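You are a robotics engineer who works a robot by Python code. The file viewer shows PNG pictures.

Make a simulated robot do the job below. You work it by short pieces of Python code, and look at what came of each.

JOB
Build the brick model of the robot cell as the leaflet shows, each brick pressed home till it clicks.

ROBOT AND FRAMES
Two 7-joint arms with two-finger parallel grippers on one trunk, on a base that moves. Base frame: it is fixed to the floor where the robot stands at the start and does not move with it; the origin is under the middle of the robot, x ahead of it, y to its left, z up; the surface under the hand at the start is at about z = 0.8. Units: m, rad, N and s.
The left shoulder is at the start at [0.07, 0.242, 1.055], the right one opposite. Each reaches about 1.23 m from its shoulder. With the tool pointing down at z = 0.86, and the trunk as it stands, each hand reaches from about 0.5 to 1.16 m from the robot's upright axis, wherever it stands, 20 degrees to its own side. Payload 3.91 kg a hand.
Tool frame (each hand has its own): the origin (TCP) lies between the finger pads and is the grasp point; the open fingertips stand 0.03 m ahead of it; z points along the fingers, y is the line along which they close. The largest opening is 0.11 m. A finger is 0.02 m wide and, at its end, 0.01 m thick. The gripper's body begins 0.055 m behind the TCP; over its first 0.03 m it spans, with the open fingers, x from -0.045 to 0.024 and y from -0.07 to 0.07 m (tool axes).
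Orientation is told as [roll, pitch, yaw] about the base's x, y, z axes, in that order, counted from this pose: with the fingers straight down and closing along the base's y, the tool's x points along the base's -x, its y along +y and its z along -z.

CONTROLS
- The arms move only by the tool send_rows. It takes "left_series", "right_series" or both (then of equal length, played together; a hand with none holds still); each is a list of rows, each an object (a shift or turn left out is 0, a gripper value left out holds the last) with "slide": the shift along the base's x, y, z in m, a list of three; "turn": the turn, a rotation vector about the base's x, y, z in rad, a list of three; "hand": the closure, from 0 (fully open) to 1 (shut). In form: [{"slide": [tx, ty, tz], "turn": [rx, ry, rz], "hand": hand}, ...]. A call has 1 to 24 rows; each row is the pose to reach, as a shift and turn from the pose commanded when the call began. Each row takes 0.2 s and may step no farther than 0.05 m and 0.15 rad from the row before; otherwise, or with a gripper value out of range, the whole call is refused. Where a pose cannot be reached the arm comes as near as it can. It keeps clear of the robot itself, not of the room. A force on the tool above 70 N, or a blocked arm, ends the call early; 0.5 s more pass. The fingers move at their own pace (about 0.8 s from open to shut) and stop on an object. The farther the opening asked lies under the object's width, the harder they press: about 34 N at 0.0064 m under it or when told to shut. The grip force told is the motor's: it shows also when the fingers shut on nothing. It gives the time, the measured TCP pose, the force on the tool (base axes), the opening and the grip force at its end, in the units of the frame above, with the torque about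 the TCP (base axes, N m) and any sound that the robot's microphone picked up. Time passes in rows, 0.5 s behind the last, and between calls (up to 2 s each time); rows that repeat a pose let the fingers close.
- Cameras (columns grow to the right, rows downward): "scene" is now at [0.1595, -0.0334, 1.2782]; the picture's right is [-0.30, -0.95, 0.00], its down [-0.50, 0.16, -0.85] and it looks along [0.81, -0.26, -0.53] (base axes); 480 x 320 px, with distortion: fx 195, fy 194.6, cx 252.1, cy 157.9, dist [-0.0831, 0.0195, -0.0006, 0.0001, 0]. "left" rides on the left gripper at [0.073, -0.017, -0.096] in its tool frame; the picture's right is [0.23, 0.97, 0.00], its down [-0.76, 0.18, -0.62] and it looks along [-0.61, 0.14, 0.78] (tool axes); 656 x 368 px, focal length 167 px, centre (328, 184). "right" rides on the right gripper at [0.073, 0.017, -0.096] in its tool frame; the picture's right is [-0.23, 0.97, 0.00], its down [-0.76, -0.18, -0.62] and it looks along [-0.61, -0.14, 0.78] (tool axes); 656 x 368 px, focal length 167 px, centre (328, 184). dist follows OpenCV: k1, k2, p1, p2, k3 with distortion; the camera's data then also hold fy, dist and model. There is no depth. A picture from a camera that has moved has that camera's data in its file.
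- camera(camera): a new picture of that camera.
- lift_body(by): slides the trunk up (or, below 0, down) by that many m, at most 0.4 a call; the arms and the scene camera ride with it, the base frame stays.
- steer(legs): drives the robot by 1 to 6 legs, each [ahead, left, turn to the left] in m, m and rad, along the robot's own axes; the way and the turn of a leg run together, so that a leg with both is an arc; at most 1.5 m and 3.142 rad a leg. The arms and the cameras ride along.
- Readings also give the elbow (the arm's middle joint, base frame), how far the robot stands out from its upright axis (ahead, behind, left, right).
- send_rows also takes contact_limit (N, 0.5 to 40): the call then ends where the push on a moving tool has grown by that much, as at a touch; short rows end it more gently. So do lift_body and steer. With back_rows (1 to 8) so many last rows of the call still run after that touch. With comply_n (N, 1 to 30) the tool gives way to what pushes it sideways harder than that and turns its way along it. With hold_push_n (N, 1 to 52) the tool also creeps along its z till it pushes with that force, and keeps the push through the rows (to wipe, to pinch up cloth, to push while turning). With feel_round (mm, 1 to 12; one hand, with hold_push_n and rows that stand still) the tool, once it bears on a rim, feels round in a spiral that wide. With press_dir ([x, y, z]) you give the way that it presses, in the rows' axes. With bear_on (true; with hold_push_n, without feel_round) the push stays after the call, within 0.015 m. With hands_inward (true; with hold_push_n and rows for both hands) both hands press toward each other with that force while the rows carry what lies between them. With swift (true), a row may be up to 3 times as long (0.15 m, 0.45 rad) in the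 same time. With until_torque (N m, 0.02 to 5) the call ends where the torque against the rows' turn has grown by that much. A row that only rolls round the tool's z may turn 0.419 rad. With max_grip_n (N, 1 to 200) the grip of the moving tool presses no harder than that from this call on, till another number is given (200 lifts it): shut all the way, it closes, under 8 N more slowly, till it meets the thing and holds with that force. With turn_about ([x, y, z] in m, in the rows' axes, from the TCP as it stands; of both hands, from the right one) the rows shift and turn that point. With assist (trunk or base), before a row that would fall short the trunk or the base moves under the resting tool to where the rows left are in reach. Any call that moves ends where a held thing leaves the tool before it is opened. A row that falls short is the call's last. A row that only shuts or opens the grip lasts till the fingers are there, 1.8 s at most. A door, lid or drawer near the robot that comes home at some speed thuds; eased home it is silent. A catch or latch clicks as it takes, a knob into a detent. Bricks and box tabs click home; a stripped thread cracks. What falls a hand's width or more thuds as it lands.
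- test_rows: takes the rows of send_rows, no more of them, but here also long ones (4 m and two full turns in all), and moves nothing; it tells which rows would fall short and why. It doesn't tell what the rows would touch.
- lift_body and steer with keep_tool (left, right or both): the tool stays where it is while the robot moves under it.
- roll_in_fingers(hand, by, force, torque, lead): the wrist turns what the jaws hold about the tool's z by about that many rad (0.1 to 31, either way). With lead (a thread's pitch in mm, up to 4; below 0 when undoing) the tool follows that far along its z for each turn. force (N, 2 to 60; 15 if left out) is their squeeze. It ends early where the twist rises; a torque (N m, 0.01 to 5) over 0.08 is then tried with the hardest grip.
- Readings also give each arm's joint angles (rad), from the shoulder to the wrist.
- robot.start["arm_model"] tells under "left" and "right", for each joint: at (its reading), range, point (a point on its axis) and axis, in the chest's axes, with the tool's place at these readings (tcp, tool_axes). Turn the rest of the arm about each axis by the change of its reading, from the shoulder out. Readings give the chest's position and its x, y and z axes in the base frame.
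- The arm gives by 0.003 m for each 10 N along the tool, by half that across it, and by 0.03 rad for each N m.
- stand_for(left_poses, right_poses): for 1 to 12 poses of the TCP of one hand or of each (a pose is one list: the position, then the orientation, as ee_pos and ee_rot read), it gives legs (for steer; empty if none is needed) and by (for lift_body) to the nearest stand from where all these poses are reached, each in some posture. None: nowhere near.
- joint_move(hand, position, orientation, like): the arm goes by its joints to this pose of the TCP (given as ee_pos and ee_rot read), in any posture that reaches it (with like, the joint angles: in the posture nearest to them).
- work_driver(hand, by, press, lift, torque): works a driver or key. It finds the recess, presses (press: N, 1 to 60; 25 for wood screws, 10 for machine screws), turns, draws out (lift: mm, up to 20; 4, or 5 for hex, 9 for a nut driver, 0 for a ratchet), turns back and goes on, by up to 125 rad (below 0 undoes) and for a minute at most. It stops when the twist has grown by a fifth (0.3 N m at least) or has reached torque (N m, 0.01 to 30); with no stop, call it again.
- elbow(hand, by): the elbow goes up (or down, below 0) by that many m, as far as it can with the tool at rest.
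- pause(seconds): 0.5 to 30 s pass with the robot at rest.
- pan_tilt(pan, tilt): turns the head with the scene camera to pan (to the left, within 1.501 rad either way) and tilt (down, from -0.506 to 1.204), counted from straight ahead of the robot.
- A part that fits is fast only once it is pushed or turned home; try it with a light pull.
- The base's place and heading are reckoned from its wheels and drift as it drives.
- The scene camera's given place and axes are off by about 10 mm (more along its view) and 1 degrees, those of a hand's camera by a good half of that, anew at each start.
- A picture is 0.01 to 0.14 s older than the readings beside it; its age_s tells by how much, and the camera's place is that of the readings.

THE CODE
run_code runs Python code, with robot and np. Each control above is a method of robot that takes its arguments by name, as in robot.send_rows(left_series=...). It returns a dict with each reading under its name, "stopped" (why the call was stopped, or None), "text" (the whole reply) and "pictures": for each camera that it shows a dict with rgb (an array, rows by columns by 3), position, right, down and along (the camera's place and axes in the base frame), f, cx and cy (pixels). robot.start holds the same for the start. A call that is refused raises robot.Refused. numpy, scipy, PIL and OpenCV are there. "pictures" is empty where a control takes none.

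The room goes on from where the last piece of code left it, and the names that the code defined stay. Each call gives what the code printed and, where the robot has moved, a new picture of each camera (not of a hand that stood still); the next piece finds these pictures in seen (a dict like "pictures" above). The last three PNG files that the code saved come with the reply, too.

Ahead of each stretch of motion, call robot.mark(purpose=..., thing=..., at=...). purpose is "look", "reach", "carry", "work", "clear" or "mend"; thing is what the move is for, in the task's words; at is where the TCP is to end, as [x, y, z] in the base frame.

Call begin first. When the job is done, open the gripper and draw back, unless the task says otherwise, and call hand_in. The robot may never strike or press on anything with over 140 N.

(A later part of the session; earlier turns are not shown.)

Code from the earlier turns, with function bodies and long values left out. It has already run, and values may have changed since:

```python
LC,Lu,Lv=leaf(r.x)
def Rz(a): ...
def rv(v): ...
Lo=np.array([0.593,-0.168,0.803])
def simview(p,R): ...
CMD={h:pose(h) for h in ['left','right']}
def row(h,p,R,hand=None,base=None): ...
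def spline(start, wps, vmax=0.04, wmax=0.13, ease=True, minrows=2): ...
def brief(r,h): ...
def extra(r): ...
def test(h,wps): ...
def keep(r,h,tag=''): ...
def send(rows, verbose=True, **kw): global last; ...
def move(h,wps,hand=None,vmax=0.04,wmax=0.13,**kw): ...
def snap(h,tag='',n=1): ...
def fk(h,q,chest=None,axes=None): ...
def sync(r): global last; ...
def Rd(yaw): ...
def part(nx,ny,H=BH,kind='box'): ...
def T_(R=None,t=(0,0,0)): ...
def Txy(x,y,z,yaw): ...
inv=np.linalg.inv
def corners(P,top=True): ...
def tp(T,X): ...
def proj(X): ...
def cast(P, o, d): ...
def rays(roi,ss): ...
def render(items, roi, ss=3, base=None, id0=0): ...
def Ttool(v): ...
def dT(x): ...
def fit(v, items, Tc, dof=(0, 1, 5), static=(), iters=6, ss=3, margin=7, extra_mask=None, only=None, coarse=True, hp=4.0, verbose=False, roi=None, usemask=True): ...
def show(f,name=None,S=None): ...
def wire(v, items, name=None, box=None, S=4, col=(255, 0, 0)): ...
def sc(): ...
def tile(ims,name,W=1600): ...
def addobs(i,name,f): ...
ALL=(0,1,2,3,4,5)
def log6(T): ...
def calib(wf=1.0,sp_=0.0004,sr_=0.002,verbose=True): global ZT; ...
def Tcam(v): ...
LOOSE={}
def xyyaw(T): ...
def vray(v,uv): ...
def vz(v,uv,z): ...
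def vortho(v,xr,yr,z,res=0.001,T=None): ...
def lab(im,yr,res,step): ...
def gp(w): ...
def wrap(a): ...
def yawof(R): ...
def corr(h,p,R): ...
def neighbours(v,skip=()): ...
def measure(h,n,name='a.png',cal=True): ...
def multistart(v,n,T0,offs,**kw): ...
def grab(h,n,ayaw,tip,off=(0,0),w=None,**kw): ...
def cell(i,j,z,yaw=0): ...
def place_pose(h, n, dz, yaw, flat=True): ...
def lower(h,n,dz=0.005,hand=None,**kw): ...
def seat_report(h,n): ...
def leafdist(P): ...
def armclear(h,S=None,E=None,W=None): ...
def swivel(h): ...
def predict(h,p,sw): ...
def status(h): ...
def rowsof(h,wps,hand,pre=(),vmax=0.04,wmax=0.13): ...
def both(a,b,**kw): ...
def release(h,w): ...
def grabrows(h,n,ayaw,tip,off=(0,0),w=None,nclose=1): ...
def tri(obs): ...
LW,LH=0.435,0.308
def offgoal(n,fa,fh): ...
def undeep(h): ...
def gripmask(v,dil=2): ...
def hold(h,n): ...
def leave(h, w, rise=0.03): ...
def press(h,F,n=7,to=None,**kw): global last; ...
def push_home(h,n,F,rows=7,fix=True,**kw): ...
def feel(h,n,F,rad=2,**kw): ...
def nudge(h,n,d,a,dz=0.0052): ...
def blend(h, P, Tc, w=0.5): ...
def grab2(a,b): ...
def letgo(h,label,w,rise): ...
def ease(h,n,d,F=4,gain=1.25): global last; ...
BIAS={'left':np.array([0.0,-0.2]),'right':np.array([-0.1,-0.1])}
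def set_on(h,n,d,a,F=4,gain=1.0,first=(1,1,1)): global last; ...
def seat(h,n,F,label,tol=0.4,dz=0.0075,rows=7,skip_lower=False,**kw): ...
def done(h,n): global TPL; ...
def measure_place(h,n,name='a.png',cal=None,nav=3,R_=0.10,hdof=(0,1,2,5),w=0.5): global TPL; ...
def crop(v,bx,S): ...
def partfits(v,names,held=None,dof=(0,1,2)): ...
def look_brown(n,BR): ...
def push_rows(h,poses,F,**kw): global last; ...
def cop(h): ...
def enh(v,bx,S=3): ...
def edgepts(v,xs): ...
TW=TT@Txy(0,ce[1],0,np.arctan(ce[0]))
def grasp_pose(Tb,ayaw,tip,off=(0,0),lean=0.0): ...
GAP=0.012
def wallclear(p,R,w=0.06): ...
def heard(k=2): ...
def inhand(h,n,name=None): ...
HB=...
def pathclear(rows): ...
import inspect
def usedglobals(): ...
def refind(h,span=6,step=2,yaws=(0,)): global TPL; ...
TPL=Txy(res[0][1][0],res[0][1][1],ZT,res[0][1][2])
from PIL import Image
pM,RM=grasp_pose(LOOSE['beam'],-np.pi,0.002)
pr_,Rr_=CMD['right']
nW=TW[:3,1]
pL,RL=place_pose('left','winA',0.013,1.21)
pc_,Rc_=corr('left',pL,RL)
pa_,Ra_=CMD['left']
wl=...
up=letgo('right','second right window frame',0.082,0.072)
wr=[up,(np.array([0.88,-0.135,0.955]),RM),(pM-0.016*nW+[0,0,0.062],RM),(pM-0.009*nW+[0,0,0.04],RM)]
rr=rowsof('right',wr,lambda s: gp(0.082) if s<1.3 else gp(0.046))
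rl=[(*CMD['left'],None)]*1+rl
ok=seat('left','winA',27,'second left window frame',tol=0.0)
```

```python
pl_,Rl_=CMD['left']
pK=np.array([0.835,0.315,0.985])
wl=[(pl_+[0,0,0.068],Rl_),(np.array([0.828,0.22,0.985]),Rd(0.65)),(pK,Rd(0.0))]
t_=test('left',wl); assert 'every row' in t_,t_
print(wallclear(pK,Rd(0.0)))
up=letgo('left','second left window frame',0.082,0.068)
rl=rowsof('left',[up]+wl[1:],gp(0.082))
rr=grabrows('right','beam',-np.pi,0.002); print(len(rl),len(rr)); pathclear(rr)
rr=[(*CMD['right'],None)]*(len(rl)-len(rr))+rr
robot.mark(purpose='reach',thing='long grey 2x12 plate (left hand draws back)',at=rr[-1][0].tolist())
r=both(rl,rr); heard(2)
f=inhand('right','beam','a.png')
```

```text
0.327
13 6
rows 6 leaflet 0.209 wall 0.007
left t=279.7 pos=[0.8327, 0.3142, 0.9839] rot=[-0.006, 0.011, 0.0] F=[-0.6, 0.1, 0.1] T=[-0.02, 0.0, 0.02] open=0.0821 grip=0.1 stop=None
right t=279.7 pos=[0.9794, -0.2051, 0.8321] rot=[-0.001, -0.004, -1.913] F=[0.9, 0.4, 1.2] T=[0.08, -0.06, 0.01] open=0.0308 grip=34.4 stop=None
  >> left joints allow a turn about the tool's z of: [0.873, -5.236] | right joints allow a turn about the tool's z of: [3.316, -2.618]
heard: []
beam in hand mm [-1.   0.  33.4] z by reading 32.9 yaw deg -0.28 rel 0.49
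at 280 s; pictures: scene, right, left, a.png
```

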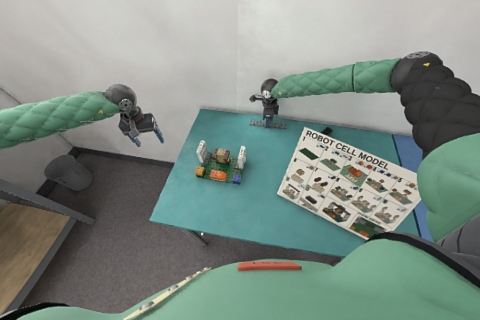

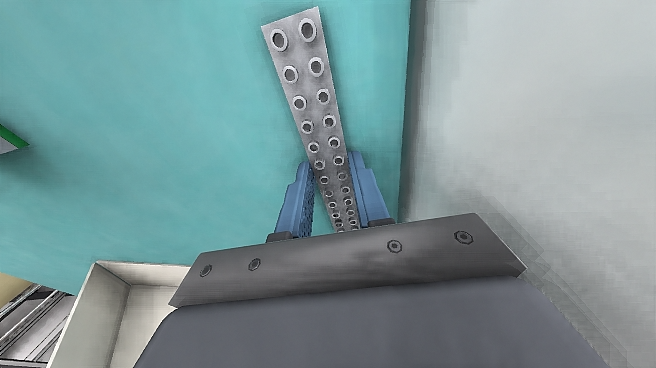

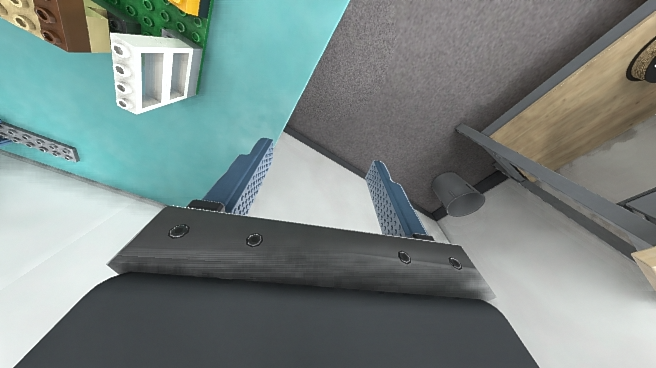

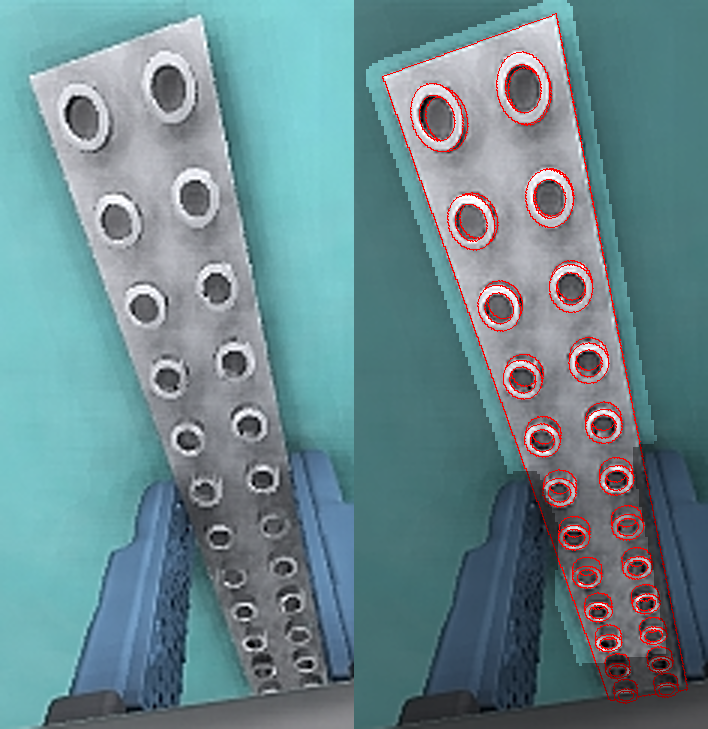

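```python
pR,RR_=place_pose('right','beam',0.013,-1.93); print(pR,yawof(RR_))
pr_,Rr_=CMD['right']; pc_,Rc_=corr('right',pR,RR_)
wr=[(pr_-0.008*nW+[0,0,0.035],Rr_),(np.array([0.89,-0.075,0.955]),Rc_),(pc_+[0.012,-0.012,0.018],Rc_),(pc_,Rc_)]
t_=test('right',wr); assert 'every row' in t_, t_
pathclear(rowsof('right',wr,None))
robot.mark(purpose='carry',thing='long grey 2x12 plate',at=pR.tolist())
r=move('right',wr); heard(1)
v_,fa,fh=measure_place('right','beam',hdof=ALL,R_=0.11); status('right')
```

```text
[0.78948762 0.04728143 0.94855701] -1.9354160697273586
rows 11 leaflet 0.172 wall 0.011
right t=282.4 pos=[0.7883, 0.0452, 0.9478] rot=[-0.002, 0.001, -1.933] F=[0.3, -0.1, -0.6] T=[0.02, 0.01, 0.01] open=0.0308 grip=34.7 stop=None
  >> right joints allow a turn about the tool's z of: [2.793, -3.316]
heard: []
plate [0.7584 0.056  0.7988] yaw -110.61 tilt mrad [ 2.8 -0.1] rel 0.47 | held raw [-1.  -0.  33.2] used [-0.9  0.  33. ] rel 0.52
  part vs goal (goal axes) mm [ 0.54 -0.59 13.62] yaw deg 0.13 tilt deg [ 0.15 -0.01]
   right q [1.461, 0.476, -1.883, 1.934, -1.808, 1.267, 0.304] elbow [0.7111, -0.4273, 1.3029] swivel 9 leaflet clearance 0.113
at 282 s; pictures: scene, right, a.png
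```

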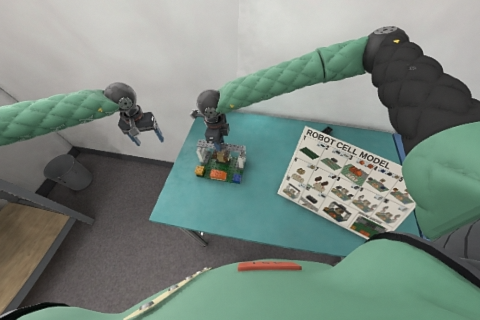

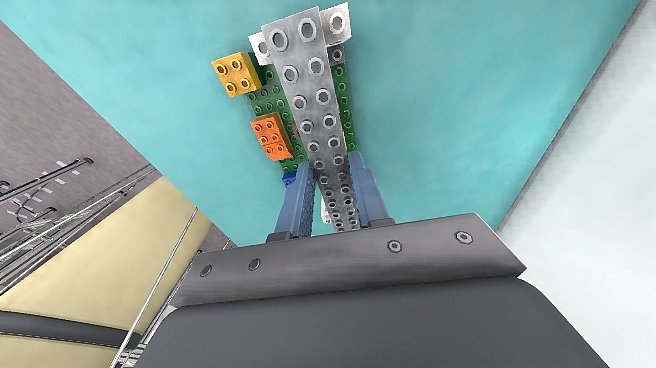

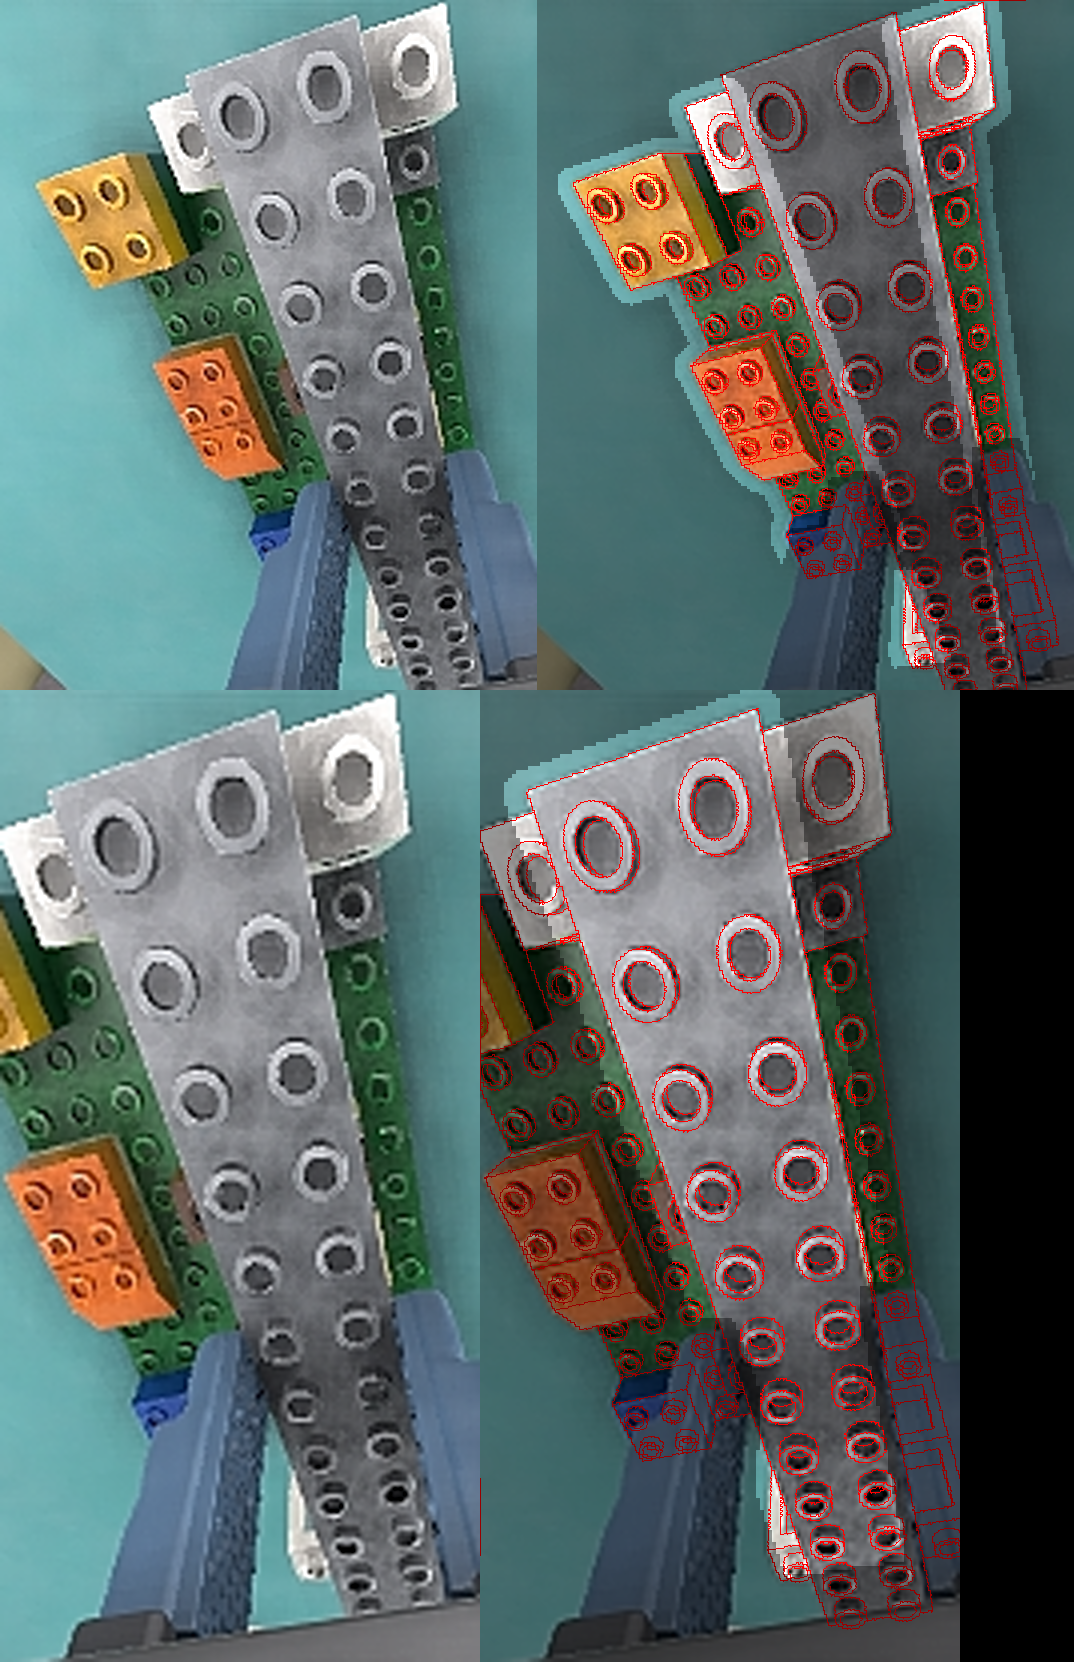

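```python
robot.mark(purpose='work',thing='long grey 2x12 plate',at=place_pose('right','beam',0,-1.93)[0].tolist())
r=lower('right','beam',0.0075)
v_,fa,fh=measure_place('right','beam',name=None,hdof=ALL,R_=0.11); d,a=offgoal('beam',fa,fh)
v_,fa,fh=measure_place('right','beam',name=None,hdof=ALL,R_=0.11,nav=5); d,a=offgoal('beam',fa,fh); print(BIAS)
```

```text
right t=283.2 pos=[0.7901, 0.0474, 0.9426] rot=[-0.002, 0.001, -1.931] F=[0.4, -0.2, -0.5] T=[0.0, 0.0, 0.02] open=0.0308 grip=33.9 stop=None
  >> right joints allow a turn about the tool's z of: [2.793, -3.316]
plate [0.759  0.0571 0.7994] yaw -110.48 tilt mrad [3.5 0.3] rel 0.48 | held raw [-1.   0.  33.2] used [-0.9  0.  33. ] rel 0.51
  part vs goal (goal axes) mm [-0.79  0.12  7.91] yaw deg 0.12 tilt deg [0.22 0.14]
plate [0.759  0.0571 0.7994] yaw -110.48 tilt mrad [3.5 0.4] rel 0.48 | held raw [-1.   0.  33.2] used [-0.9  0.  33. ] rel 0.51
  part vs goal (goal axes) mm [-0.78  0.11  7.88] yaw deg 0.12 tilt deg [0.22 0.17]
{'left': array([ 0. , -0.2]), 'right': array([-0.1, -0.1])}
at 283 s; pictures: scene, right
```

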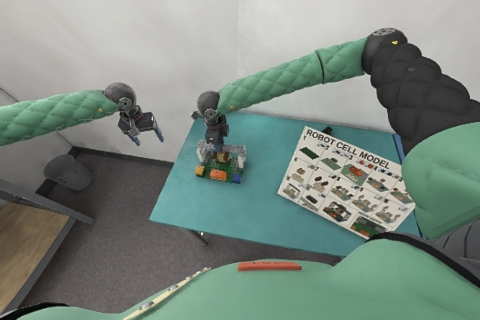

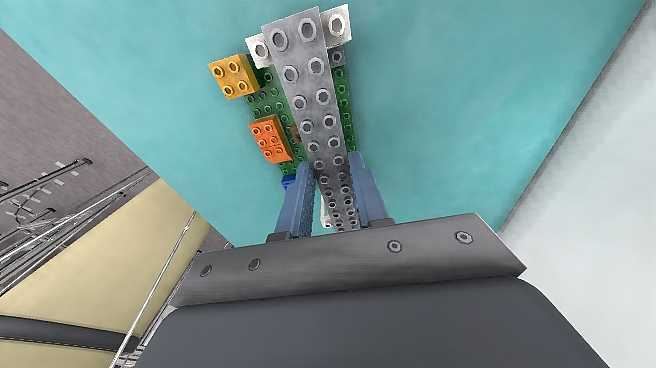

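```python
r=set_on('right','beam',d,a,F=5,gain=1.15,first=(1,1,1,1))
v_,fa,fh=measure_place('right','beam',hdof=ALL,R_=0.11); d,a=offgoal('beam',fa,fh); cop('right')
lv=snap('left','beamside',3)
Image.fromarray(robot.camera(camera='left')['pictures']['left']['rgb'][0:140,40:230]).resize((1140,840),Image.LANCZOS).save('b.png')
```

```text
set on: F [1.3, 0.0, 6.1] T [-0.2, 0.1, -0.03] z 0.9377 None False
plate [0.7587 0.0568 0.7984] yaw -110.74 tilt mrad [3.9 1.3] rel 0.47 | held raw [-1.  -0.  33.2] used [-0.9 -0.  33. ] rel 0.52
  part vs goal (goal axes) mm [-0.12  0.37  3.98] yaw deg 0.22 tilt deg [-0.3   0.33]
  centre of push from the brick centre (i,j) mm [ 37.8 -10.2] force (i,j,z) [-0.4  1.2  6.1]
at 284 s; pictures: scene, right, a.png, b.png
```

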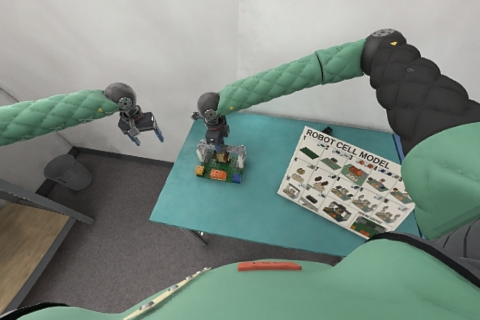

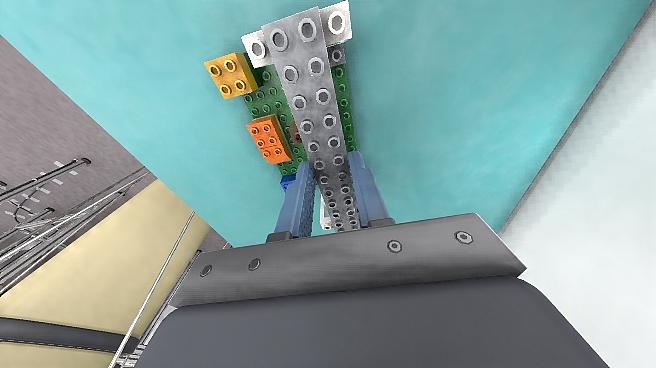

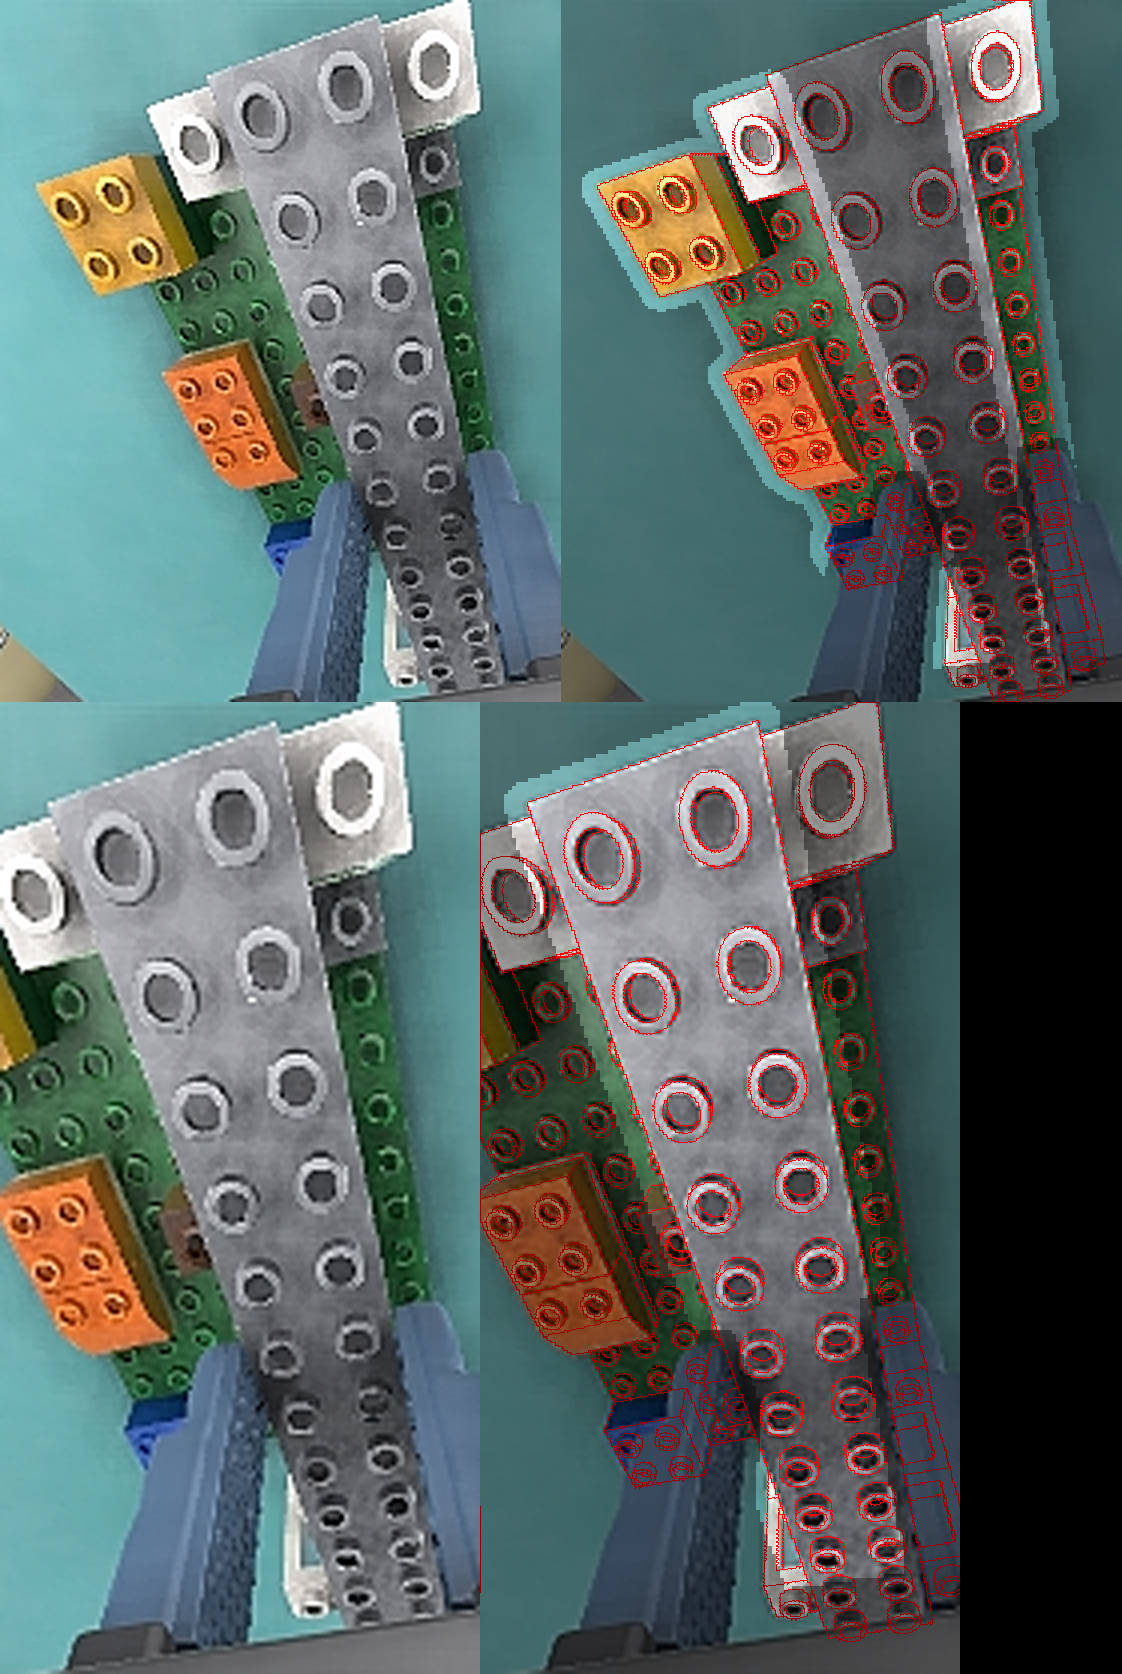

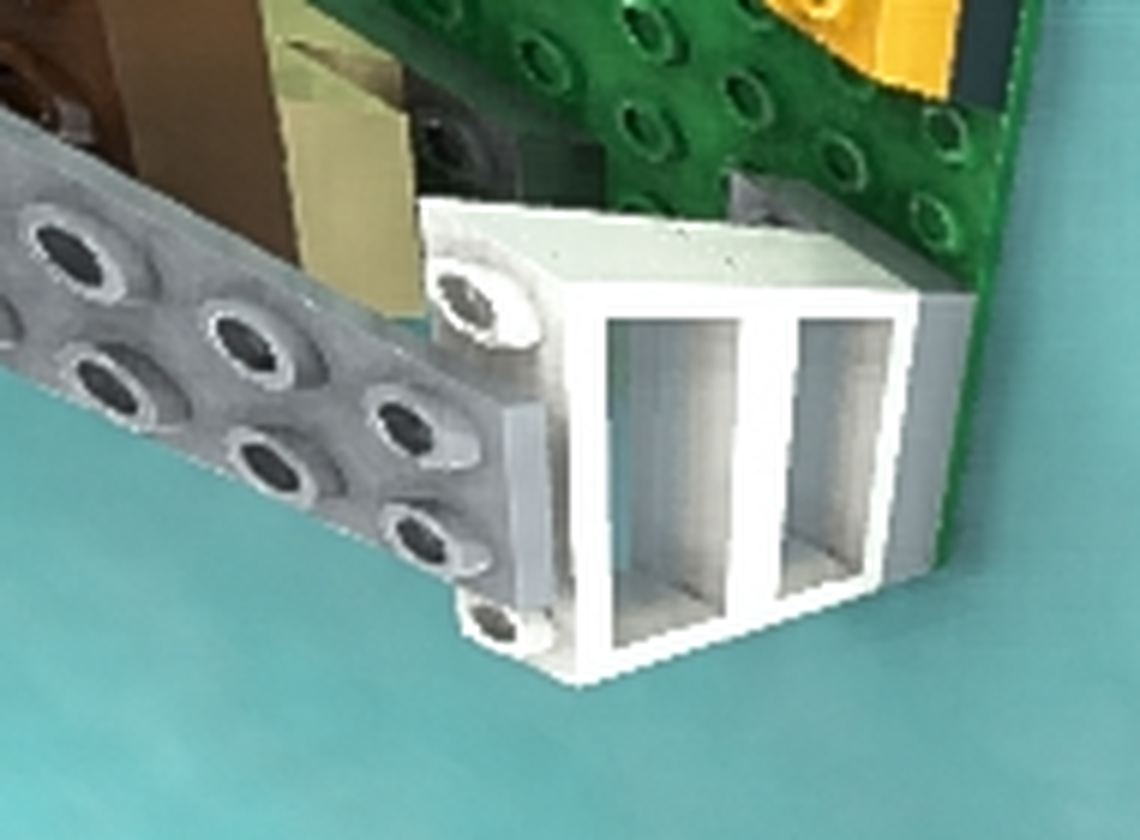

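```python
def nudge(h,n,dij,dyaw_deg,F=4,ks=(0.5,1,1,1),tilt=(0,0)):
    p0_,Ra=CMD[h]; A=TPL[:3,:3]; s=A@np.array([dij[0],dij[1],0])/1000
    w=A@np.radians([tilt[0],tilt[1],dyaw_deg])
    return push_rows(h,[(p0_+s*k,rv(w*k)@Ra) for k in ks],F)
r=nudge('right','beam',(0.15,-0.4),-0.27,F=4)
v_,fa,fh=measure_place('right','beam',name=None,hdof=ALL,R_=0.11); d,a=offgoal('beam',fa,fh); cop('right')
```

```text
right t=285.3 pos=[0.7898, 0.0465, 0.9388] rot=[0.006, -0.002, -1.942] F=[-0.4, -1.1, 3.5] T=[0.09, 0.0, 0.02] open=0.0308 grip=33.9 stop=None []
plate [0.7592 0.0567 0.8001] yaw -110.94 tilt mrad [5.1 0.3] rel 0.47 | held raw [-1.  -0.  33.2] used [-0.9 -0.  33. ] rel 0.53
  part vs goal (goal axes) mm [-0.14 -0.12  3.39] yaw deg -0.11 tilt deg [-0.01 -0.25]
  centre of push from the brick centre (i,j) mm [-36.   -9.5] force (i,j,z) [1.2 0.  3.5]
at 285 s; pictures: scene
```

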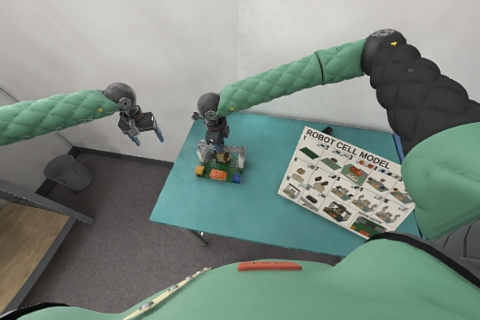

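```python
r=nudge('right','beam',(0.3,-0.1),0,F=28,ks=(0,0.3,0.7,1,1,1,1,1))
v_,fa,fh=measure_place('right','beam',hdof=ALL,R_=0.11); d,a=offgoal('beam',fa,fh); cop('right'); heard(1)
Image.fromarray(robot.camera(camera='left')['pictures']['left']['rgb'][0:140,40:230]).resize((1140,840),Image.LANCZOS).save('b.png')
```

```text
right t=287.1 pos=[0.7894, 0.0472, 0.9355] rot=[0.006, -0.003, -1.94] F=[-1.7, -2.4, 27.8] T=[-0.06, 0.04, 0.05] open=0.0308 grip=34.2 stop=None ['heard: click']
plate [0.7588 0.0574 0.8008] yaw -110.90 tilt mrad [4.9 0.6] rel 0.48 | held raw [-1.  -0.1 32.4] used [-1.2 -0.1 32.7] rel 0.51
  part vs goal (goal axes) mm [ 0.09 -0.12 -0.24] yaw deg -0.10 tilt deg [-0.01 -0.1 ]
  centre of push from the brick centre (i,j) mm [-2.1  0.2] force (i,j,z) [ 2.9 -0.9 27.8]
heard: ['heard: click']
at 287 s; pictures: scene, right, a.png, b.png
```

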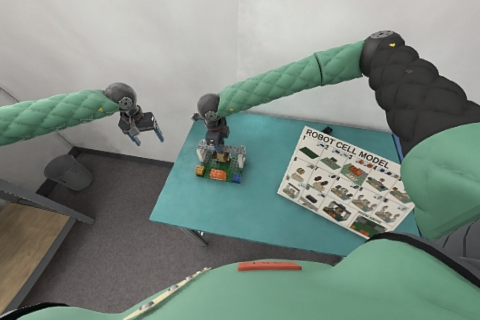

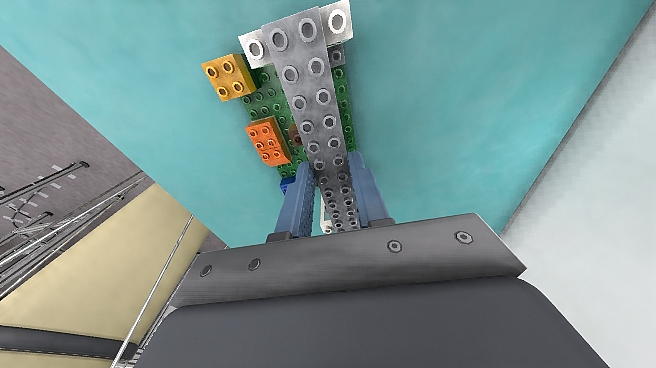

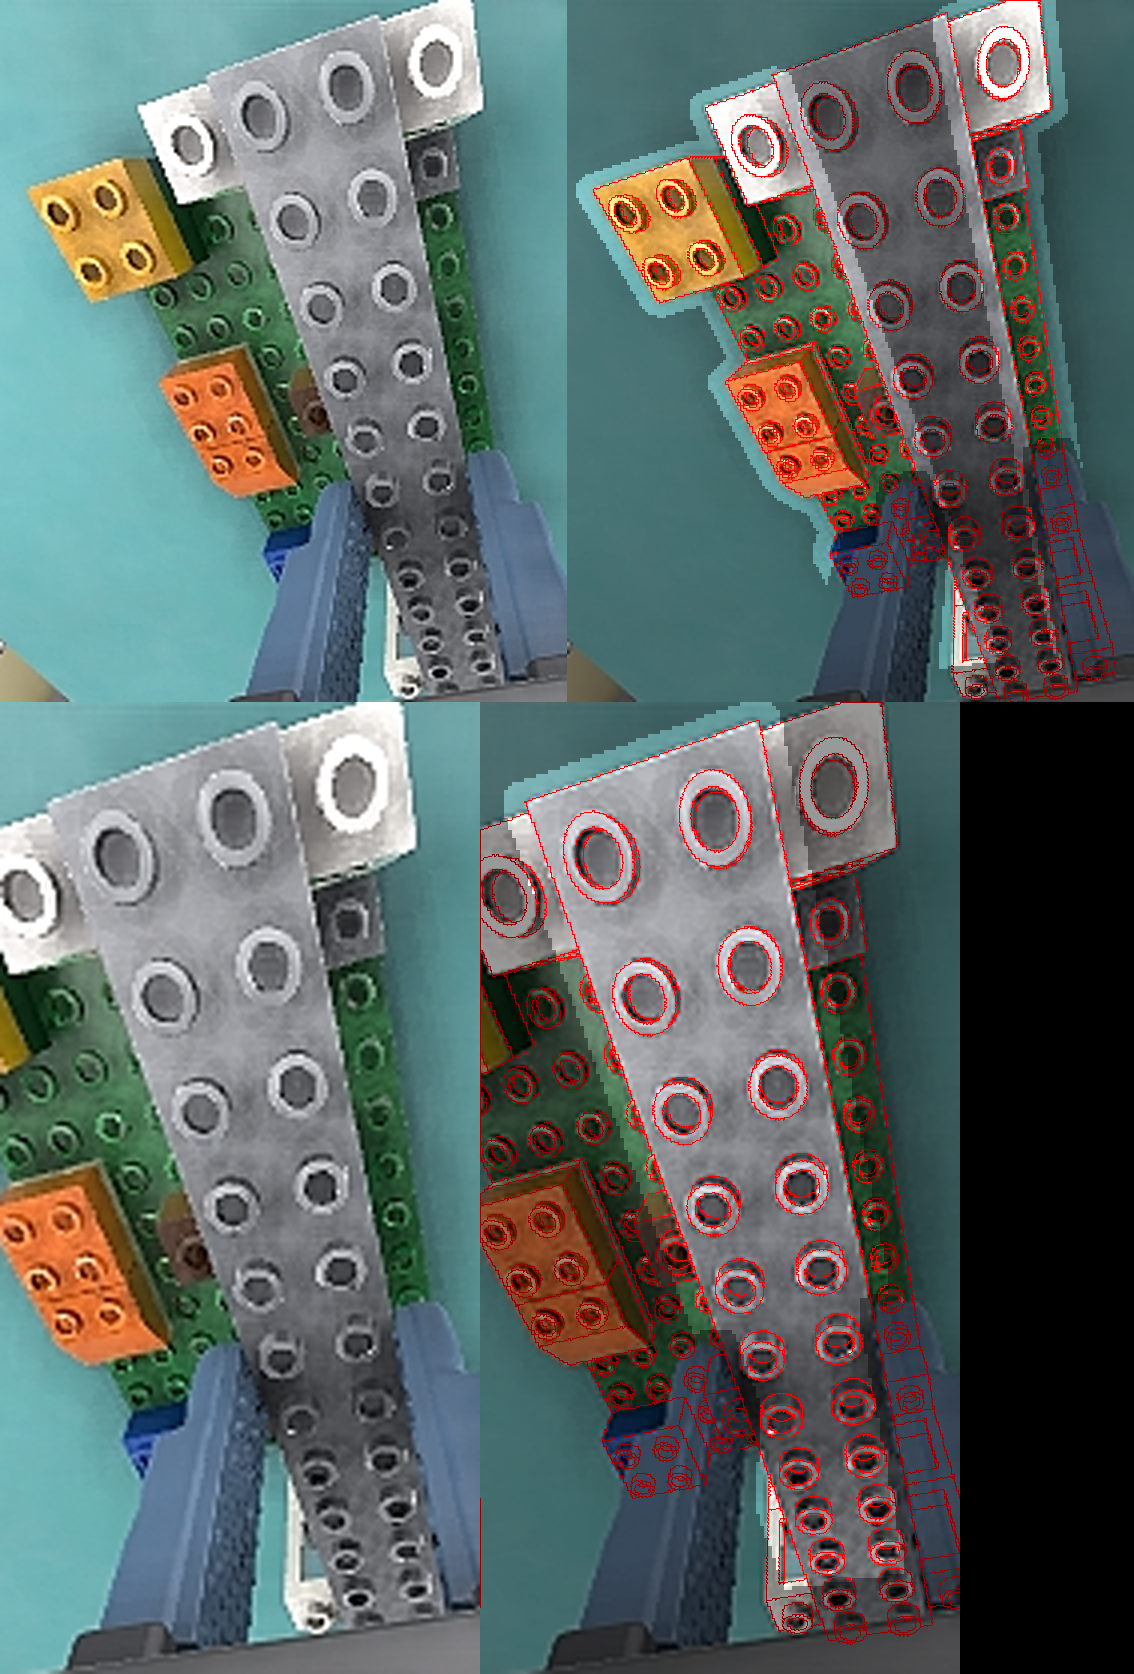

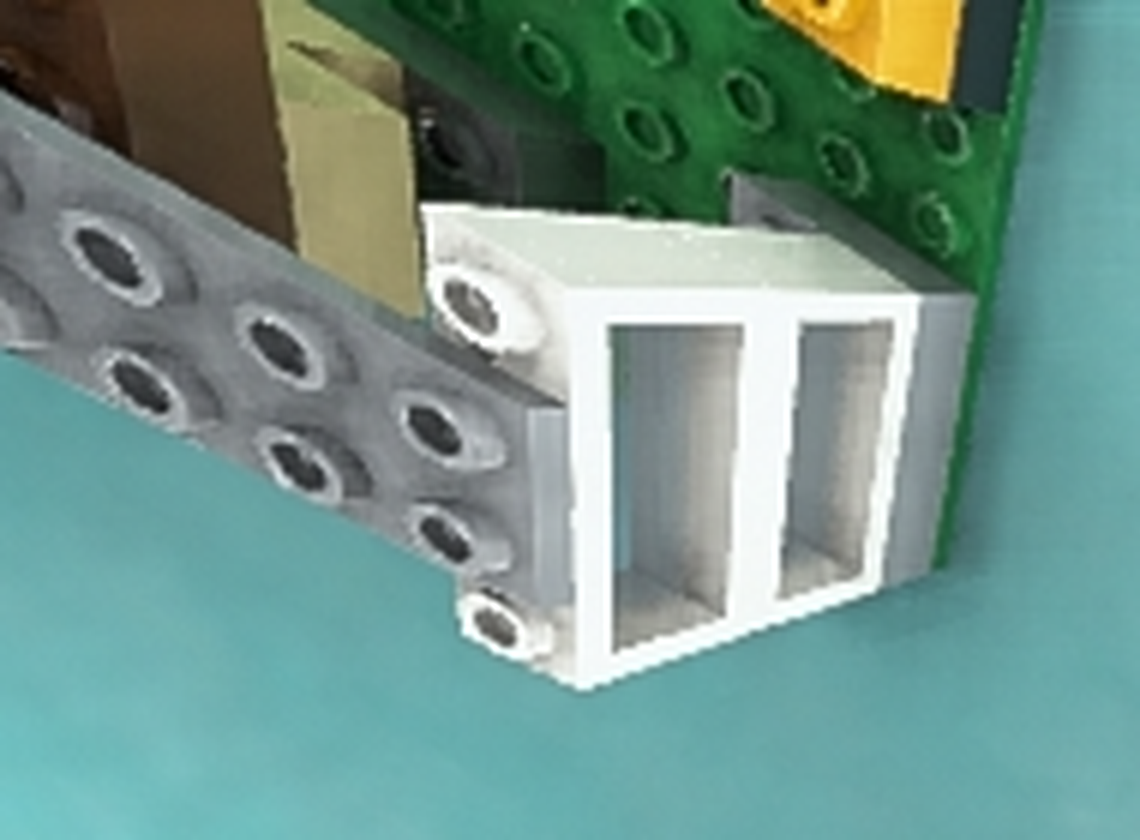

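```python
done('right','beam')
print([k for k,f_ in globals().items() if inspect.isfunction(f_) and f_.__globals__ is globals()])
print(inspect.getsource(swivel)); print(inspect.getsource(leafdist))
pN,RN=grasp_pose(LOOSE['black4'],0,0.009); print(pN,yawof(RN),'wall',wallclear(pN,RN,0.046))
pathclear([(pN,RN,None)])
print(Lo,Lu,Lv,LW,LH)
```

```text
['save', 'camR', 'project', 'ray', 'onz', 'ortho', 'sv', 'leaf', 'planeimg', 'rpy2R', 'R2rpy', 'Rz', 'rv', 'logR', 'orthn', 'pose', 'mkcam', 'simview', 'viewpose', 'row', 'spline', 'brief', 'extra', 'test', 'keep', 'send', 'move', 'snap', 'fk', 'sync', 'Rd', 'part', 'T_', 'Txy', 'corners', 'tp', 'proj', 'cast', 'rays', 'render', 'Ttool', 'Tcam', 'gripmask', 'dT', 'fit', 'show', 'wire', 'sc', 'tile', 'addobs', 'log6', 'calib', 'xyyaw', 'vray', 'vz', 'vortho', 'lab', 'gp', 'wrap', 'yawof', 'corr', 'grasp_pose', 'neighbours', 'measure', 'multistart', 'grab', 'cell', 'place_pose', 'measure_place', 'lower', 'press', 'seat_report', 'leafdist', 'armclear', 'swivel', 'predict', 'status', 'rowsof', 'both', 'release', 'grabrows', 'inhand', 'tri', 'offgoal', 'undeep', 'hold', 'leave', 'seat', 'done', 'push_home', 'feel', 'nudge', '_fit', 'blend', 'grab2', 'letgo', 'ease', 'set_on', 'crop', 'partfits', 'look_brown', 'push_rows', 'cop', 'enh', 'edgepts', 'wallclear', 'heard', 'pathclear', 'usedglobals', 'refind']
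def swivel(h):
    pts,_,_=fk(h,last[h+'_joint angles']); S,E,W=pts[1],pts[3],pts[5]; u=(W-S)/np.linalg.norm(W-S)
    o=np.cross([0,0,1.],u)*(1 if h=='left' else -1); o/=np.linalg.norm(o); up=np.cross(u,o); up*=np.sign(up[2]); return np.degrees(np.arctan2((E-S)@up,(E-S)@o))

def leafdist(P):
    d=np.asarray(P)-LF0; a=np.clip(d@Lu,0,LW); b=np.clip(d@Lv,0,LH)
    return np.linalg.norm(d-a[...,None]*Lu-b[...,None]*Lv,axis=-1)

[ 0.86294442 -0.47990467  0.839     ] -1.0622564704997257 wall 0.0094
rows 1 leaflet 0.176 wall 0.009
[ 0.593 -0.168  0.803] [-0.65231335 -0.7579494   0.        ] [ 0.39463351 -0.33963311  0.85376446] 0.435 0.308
at 287 s; pictures: none, as the robot has not moved
```

```python
print(swivel('right'))
pr_,Rr_=CMD['right']
wr=[(pr_+[0,0,0.045],Rr_),(np.array([0.845,-0.12,0.99]),Rd(-1.6)),(np.array([0.862,-0.30,0.975]),Rd(-1.25)),(pN-0.016*nW+[0,0.004,0.075],RN),(pN-0.009*nW+[0,0,0.04],RN)]
print(test('right',wr+[(pN,RN)])); rr=rowsof('right',wr,None); pathclear(rr)
```

```text
8.619534713971559
every row is in reach
rows 17 leaflet 0.072 wall 0.018
at 287 s; pictures: scene
```

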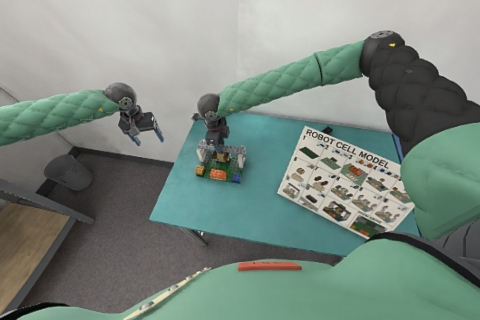

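```python
for p_,R_,_ in rr+[(pN,RN,None)]:
    print(p_.round(3),[ (sw,round(predict('right',p_,sw)[1],3)) for sw in (0,5,10,15)], predict('right',p_,8)[0].round(2), 'elbow-wall %.2f'%(GAP-tp(inv(TW),predict('right',p_,8)[0])[1]), 'hand-leaf %.3f'%leafdist(p_+HB@R_.T).min(),'wall',wallclear(p_,R_,0.046))
```

```text
[0.79  0.042 0.957] [(0, np.float64(0.083)), (5, np.float64(0.103)), (10, np.float64(0.123)), (15, np.float64(0.141))] [ 0.71 -0.43  1.3 ] elbow-wall 0.24 hand-leaf 0.246 wall 0.275
[0.793 0.035 0.983] [(0, np.float64(0.102)), (5, np.float64(0.121)), (10, np.float64(0.14)), (15, np.float64(0.158))] [ 0.71 -0.44  1.31] elbow-wall 0.24 hand-leaf 0.245 wall 0.2679
[ 0.807 -0.001  0.987] [(0, np.float64(0.101)), (5, np.float64(0.118)), (10, np.float64(0.135)), (15, np.float64(0.151))] [ 0.69 -0.47  1.32] elbow-wall 0.25 hand-leaf 0.212 wall 0.2379
[ 0.821 -0.038  0.989] [(0, np.float64(0.1)), (5, np.float64(0.115)), (10, np.float64(0.13)), (15, np.float64(0.144))] [ 0.68 -0.5   1.32] elbow-wall 0.25 hand-leaf 0.179 wall 0.2098
[ 0.834 -0.075  0.99 ] [(0, np.float64(0.099)), (5, np.float64(0.113)), (10, np.float64(0.125)), (15, np.float64(0.137))] [ 0.66 -0.52  1.32] elbow-wall 0.26 hand-leaf 0.149 wall 0.1832
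[ 0.844 -0.113  0.99 ] [(0, np.float64(0.1)), (5, np.float64(0.111)), (10, np.float64(0.122)), (15, np.float64(0.131))] [ 0.64 -0.55  1.32] elbow-wall 0.27 hand-leaf 0.121 wall 0.1589
[ 0.85  -0.152  0.989] [(0, np.float64(0.101)), (5, np.float64(0.11)), (10, np.float64(0.119)), (15, np.float64(0.126))] [ 0.62 -0.57  1.32] elbow-wall 0.28 hand-leaf 0.097 wall 0.1381
[ 0.855 -0.191  0.987] [(0, np.float64(0.103)), (5, np.float64(0.111)), (10, np.float64(0.117)), (15, np.float64(0.123))] [ 0.6  -0.6   1.32] elbow-wall 0.29 hand-leaf 0.087 wall 0.1185
[ 0.859 -0.23   0.984] [(0, np.float64(0.108)), (5, np.float64(0.114)), (10, np.float64(0.119)), (15, np.float64(0.123))] [ 0.57 -0.62  1.31] elbow-wall 0.30 hand-leaf 0.087 wall 0.1002
[ 0.861 -0.269  0.979] [(0, np.float64(0.116)), (5, np.float64(0.12)), (10, np.float64(0.124)), (15, np.float64(0.127))] [ 0.55 -0.63  1.31] elbow-wall 0.32 hand-leaf 0.083 wall 0.0837
[ 0.862 -0.308  0.974] [(0, np.float64(0.128)), (5, np.float64(0.13)), (10, np.float64(0.133)), (15, np.float64(0.134))] [ 0.53 -0.65  1.31] elbow-wall 0.34 hand-leaf 0.085 wall 0.0694
[ 0.86  -0.346  0.967] [(0, np.float64(0.132)), (5, np.float64(0.143)), (10, np.float64(0.145)), (15, np.float64(0.145))] [ 0.5  -0.67  1.3 ] elbow-wall 0.35 hand-leaf 0.072 wall 0.0576
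[ 0.857 -0.385  0.959] [(0, np.float64(0.128)), (5, np.float64(0.149)), (10, np.float64(0.157)), (15, np.float64(0.16))] [ 0.48 -0.68  1.3 ] elbow-wall 0.37 hand-leaf 0.080 wall 0.0475
[ 0.853 -0.422  0.947] [(0, np.float64(0.123)), (5, np.float64(0.145)), (10, np.float64(0.16)), (15, np.float64(0.168))] [ 0.46 -0.69  1.29] elbow-wall 0.39 hand-leaf 0.101 wall 0.0384
[ 0.849 -0.457  0.929] [(0, np.float64(0.111)), (5, np.float64(0.136)), (10, np.float64(0.154)), (15, np.float64(0.167))] [ 0.44 -0.7   1.28] elbow-wall 0.40 hand-leaf 0.120 wall 0.0302
[ 0.851 -0.475  0.896] [(0, np.float64(0.093)), (5, np.float64(0.118)), (10, np.float64(0.138)), (15, np.float64(0.154))] [ 0.44 -0.69  1.26] elbow-wall 0.40 hand-leaf 0.140 wall 0.0225
[ 0.855 -0.477  0.879] [(0, np.float64(0.085)), (5, np.float64(0.109)), (10, np.float64(0.13)), (15, np.float64(0.147))] [ 0.44 -0.69  1.25] elbow-wall 0.40 hand-leaf 0.149 wall 0.0184
[ 0.863 -0.48   0.839] [(0, np.float64(0.066)), (5, np.float64(0.09)), (10, np.float64(0.112)), (15, np.float64(0.13))] [ 0.45 -0.68  1.23] elbow-wall 0.40 hand-leaf 0.176 wall 0.0094
at 287 s; pictures: none, as the robot has not moved
```

```python
up=letgo('right','long grey 2x12 plate',0.046,0.045)
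robot.mark(purpose='reach',thing='black 2x4 brick',at=pN.tolist())
r=move('right',[up]+wr[1:],gp(0.046)); heard(2)
v_,f1,f6=measure('right','black4','b.png'); status('right')
```

```text
right t=293.4 pos=[0.8546, -0.4727, 0.8788] rot=[0.007, -0.003, -1.066] F=[-0.4, -1.1, -1.2] T=[0.01, -0.02, -0.01] open=0.0455 grip=0.0 stop=None
  >> right joints allow a turn about the tool's z of: [4.363, -1.396]
heard: []
black4 at [ 0.8652 -0.4822  0.8   ] yaw -60.7 moved [ 2.3 -2.3] 0.2 rel 0.49 | free z [ 0.8655 -0.4827  0.799 ] -60.6 rel 0.47
   right q [1.484, 1.15, -2.021, 1.723, -1.709, 1.04, -1.452] elbow [0.468, -0.6923, 1.3263] swivel 20 leaflet clearance 0.158
at 293 s; pictures: scene, right, b.png
```

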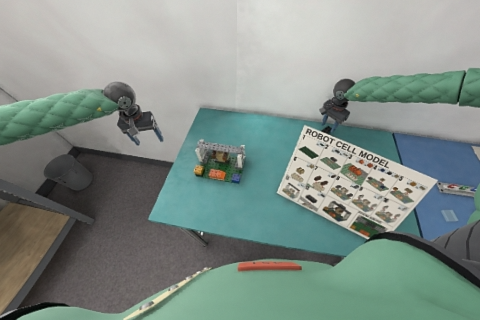

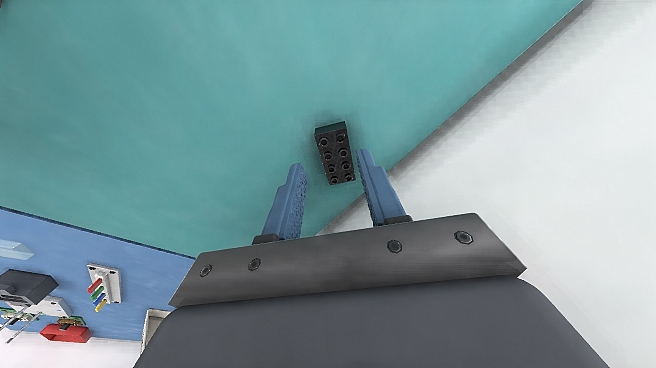

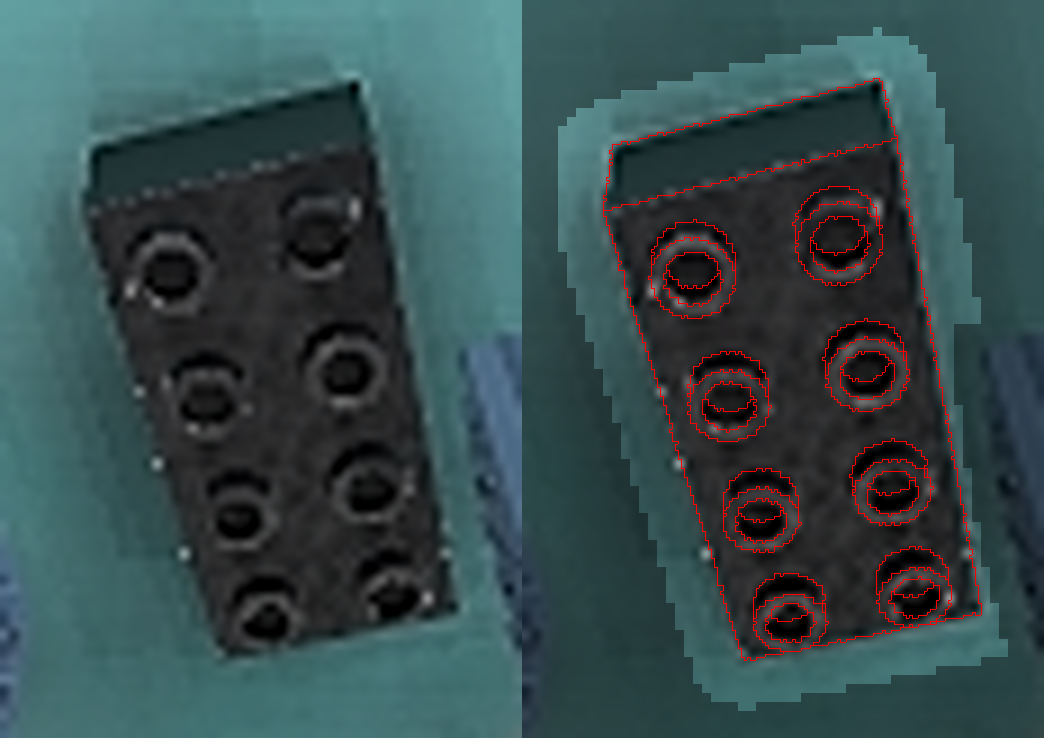

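```python
import cv2
vv=snap('right','wallcheck',3); Ti=inv(Tcam(vv))
im=np.clip(robot.camera(camera='right')['pictures']['right']['rgb'],0,255).astype(np.uint8)
S_=3; big=cv2.resize(im[:260,280:],None,fx=S_,fy=S_,interpolation=cv2.INTER_CUBIC)
for yy,zz,col in((0,0.8,(255,0,0)),(GAP,0.8,(255,255,0))):
    q=proj(tp(Ti,np.array([ (TW@np.array([xx,yy,0,1]))[:3]*[1,1,0]+[0,0,zz] for xx in np.linspace(-0.1,0.3,41)])))
    for u in q:
        cv2.circle(big,(int((u[0]-280+0.5)*S_),int((u[1]+0.5)*S_)),2,col,-1)
Image.fromarray(big).save('a.png')
pN,RN=grasp_pose(LOOSE['black4'],0,0.009); print(wallclear(pN,RN,0.046))
```

```text
0.0065
at 293 s; pictures: a.png
```

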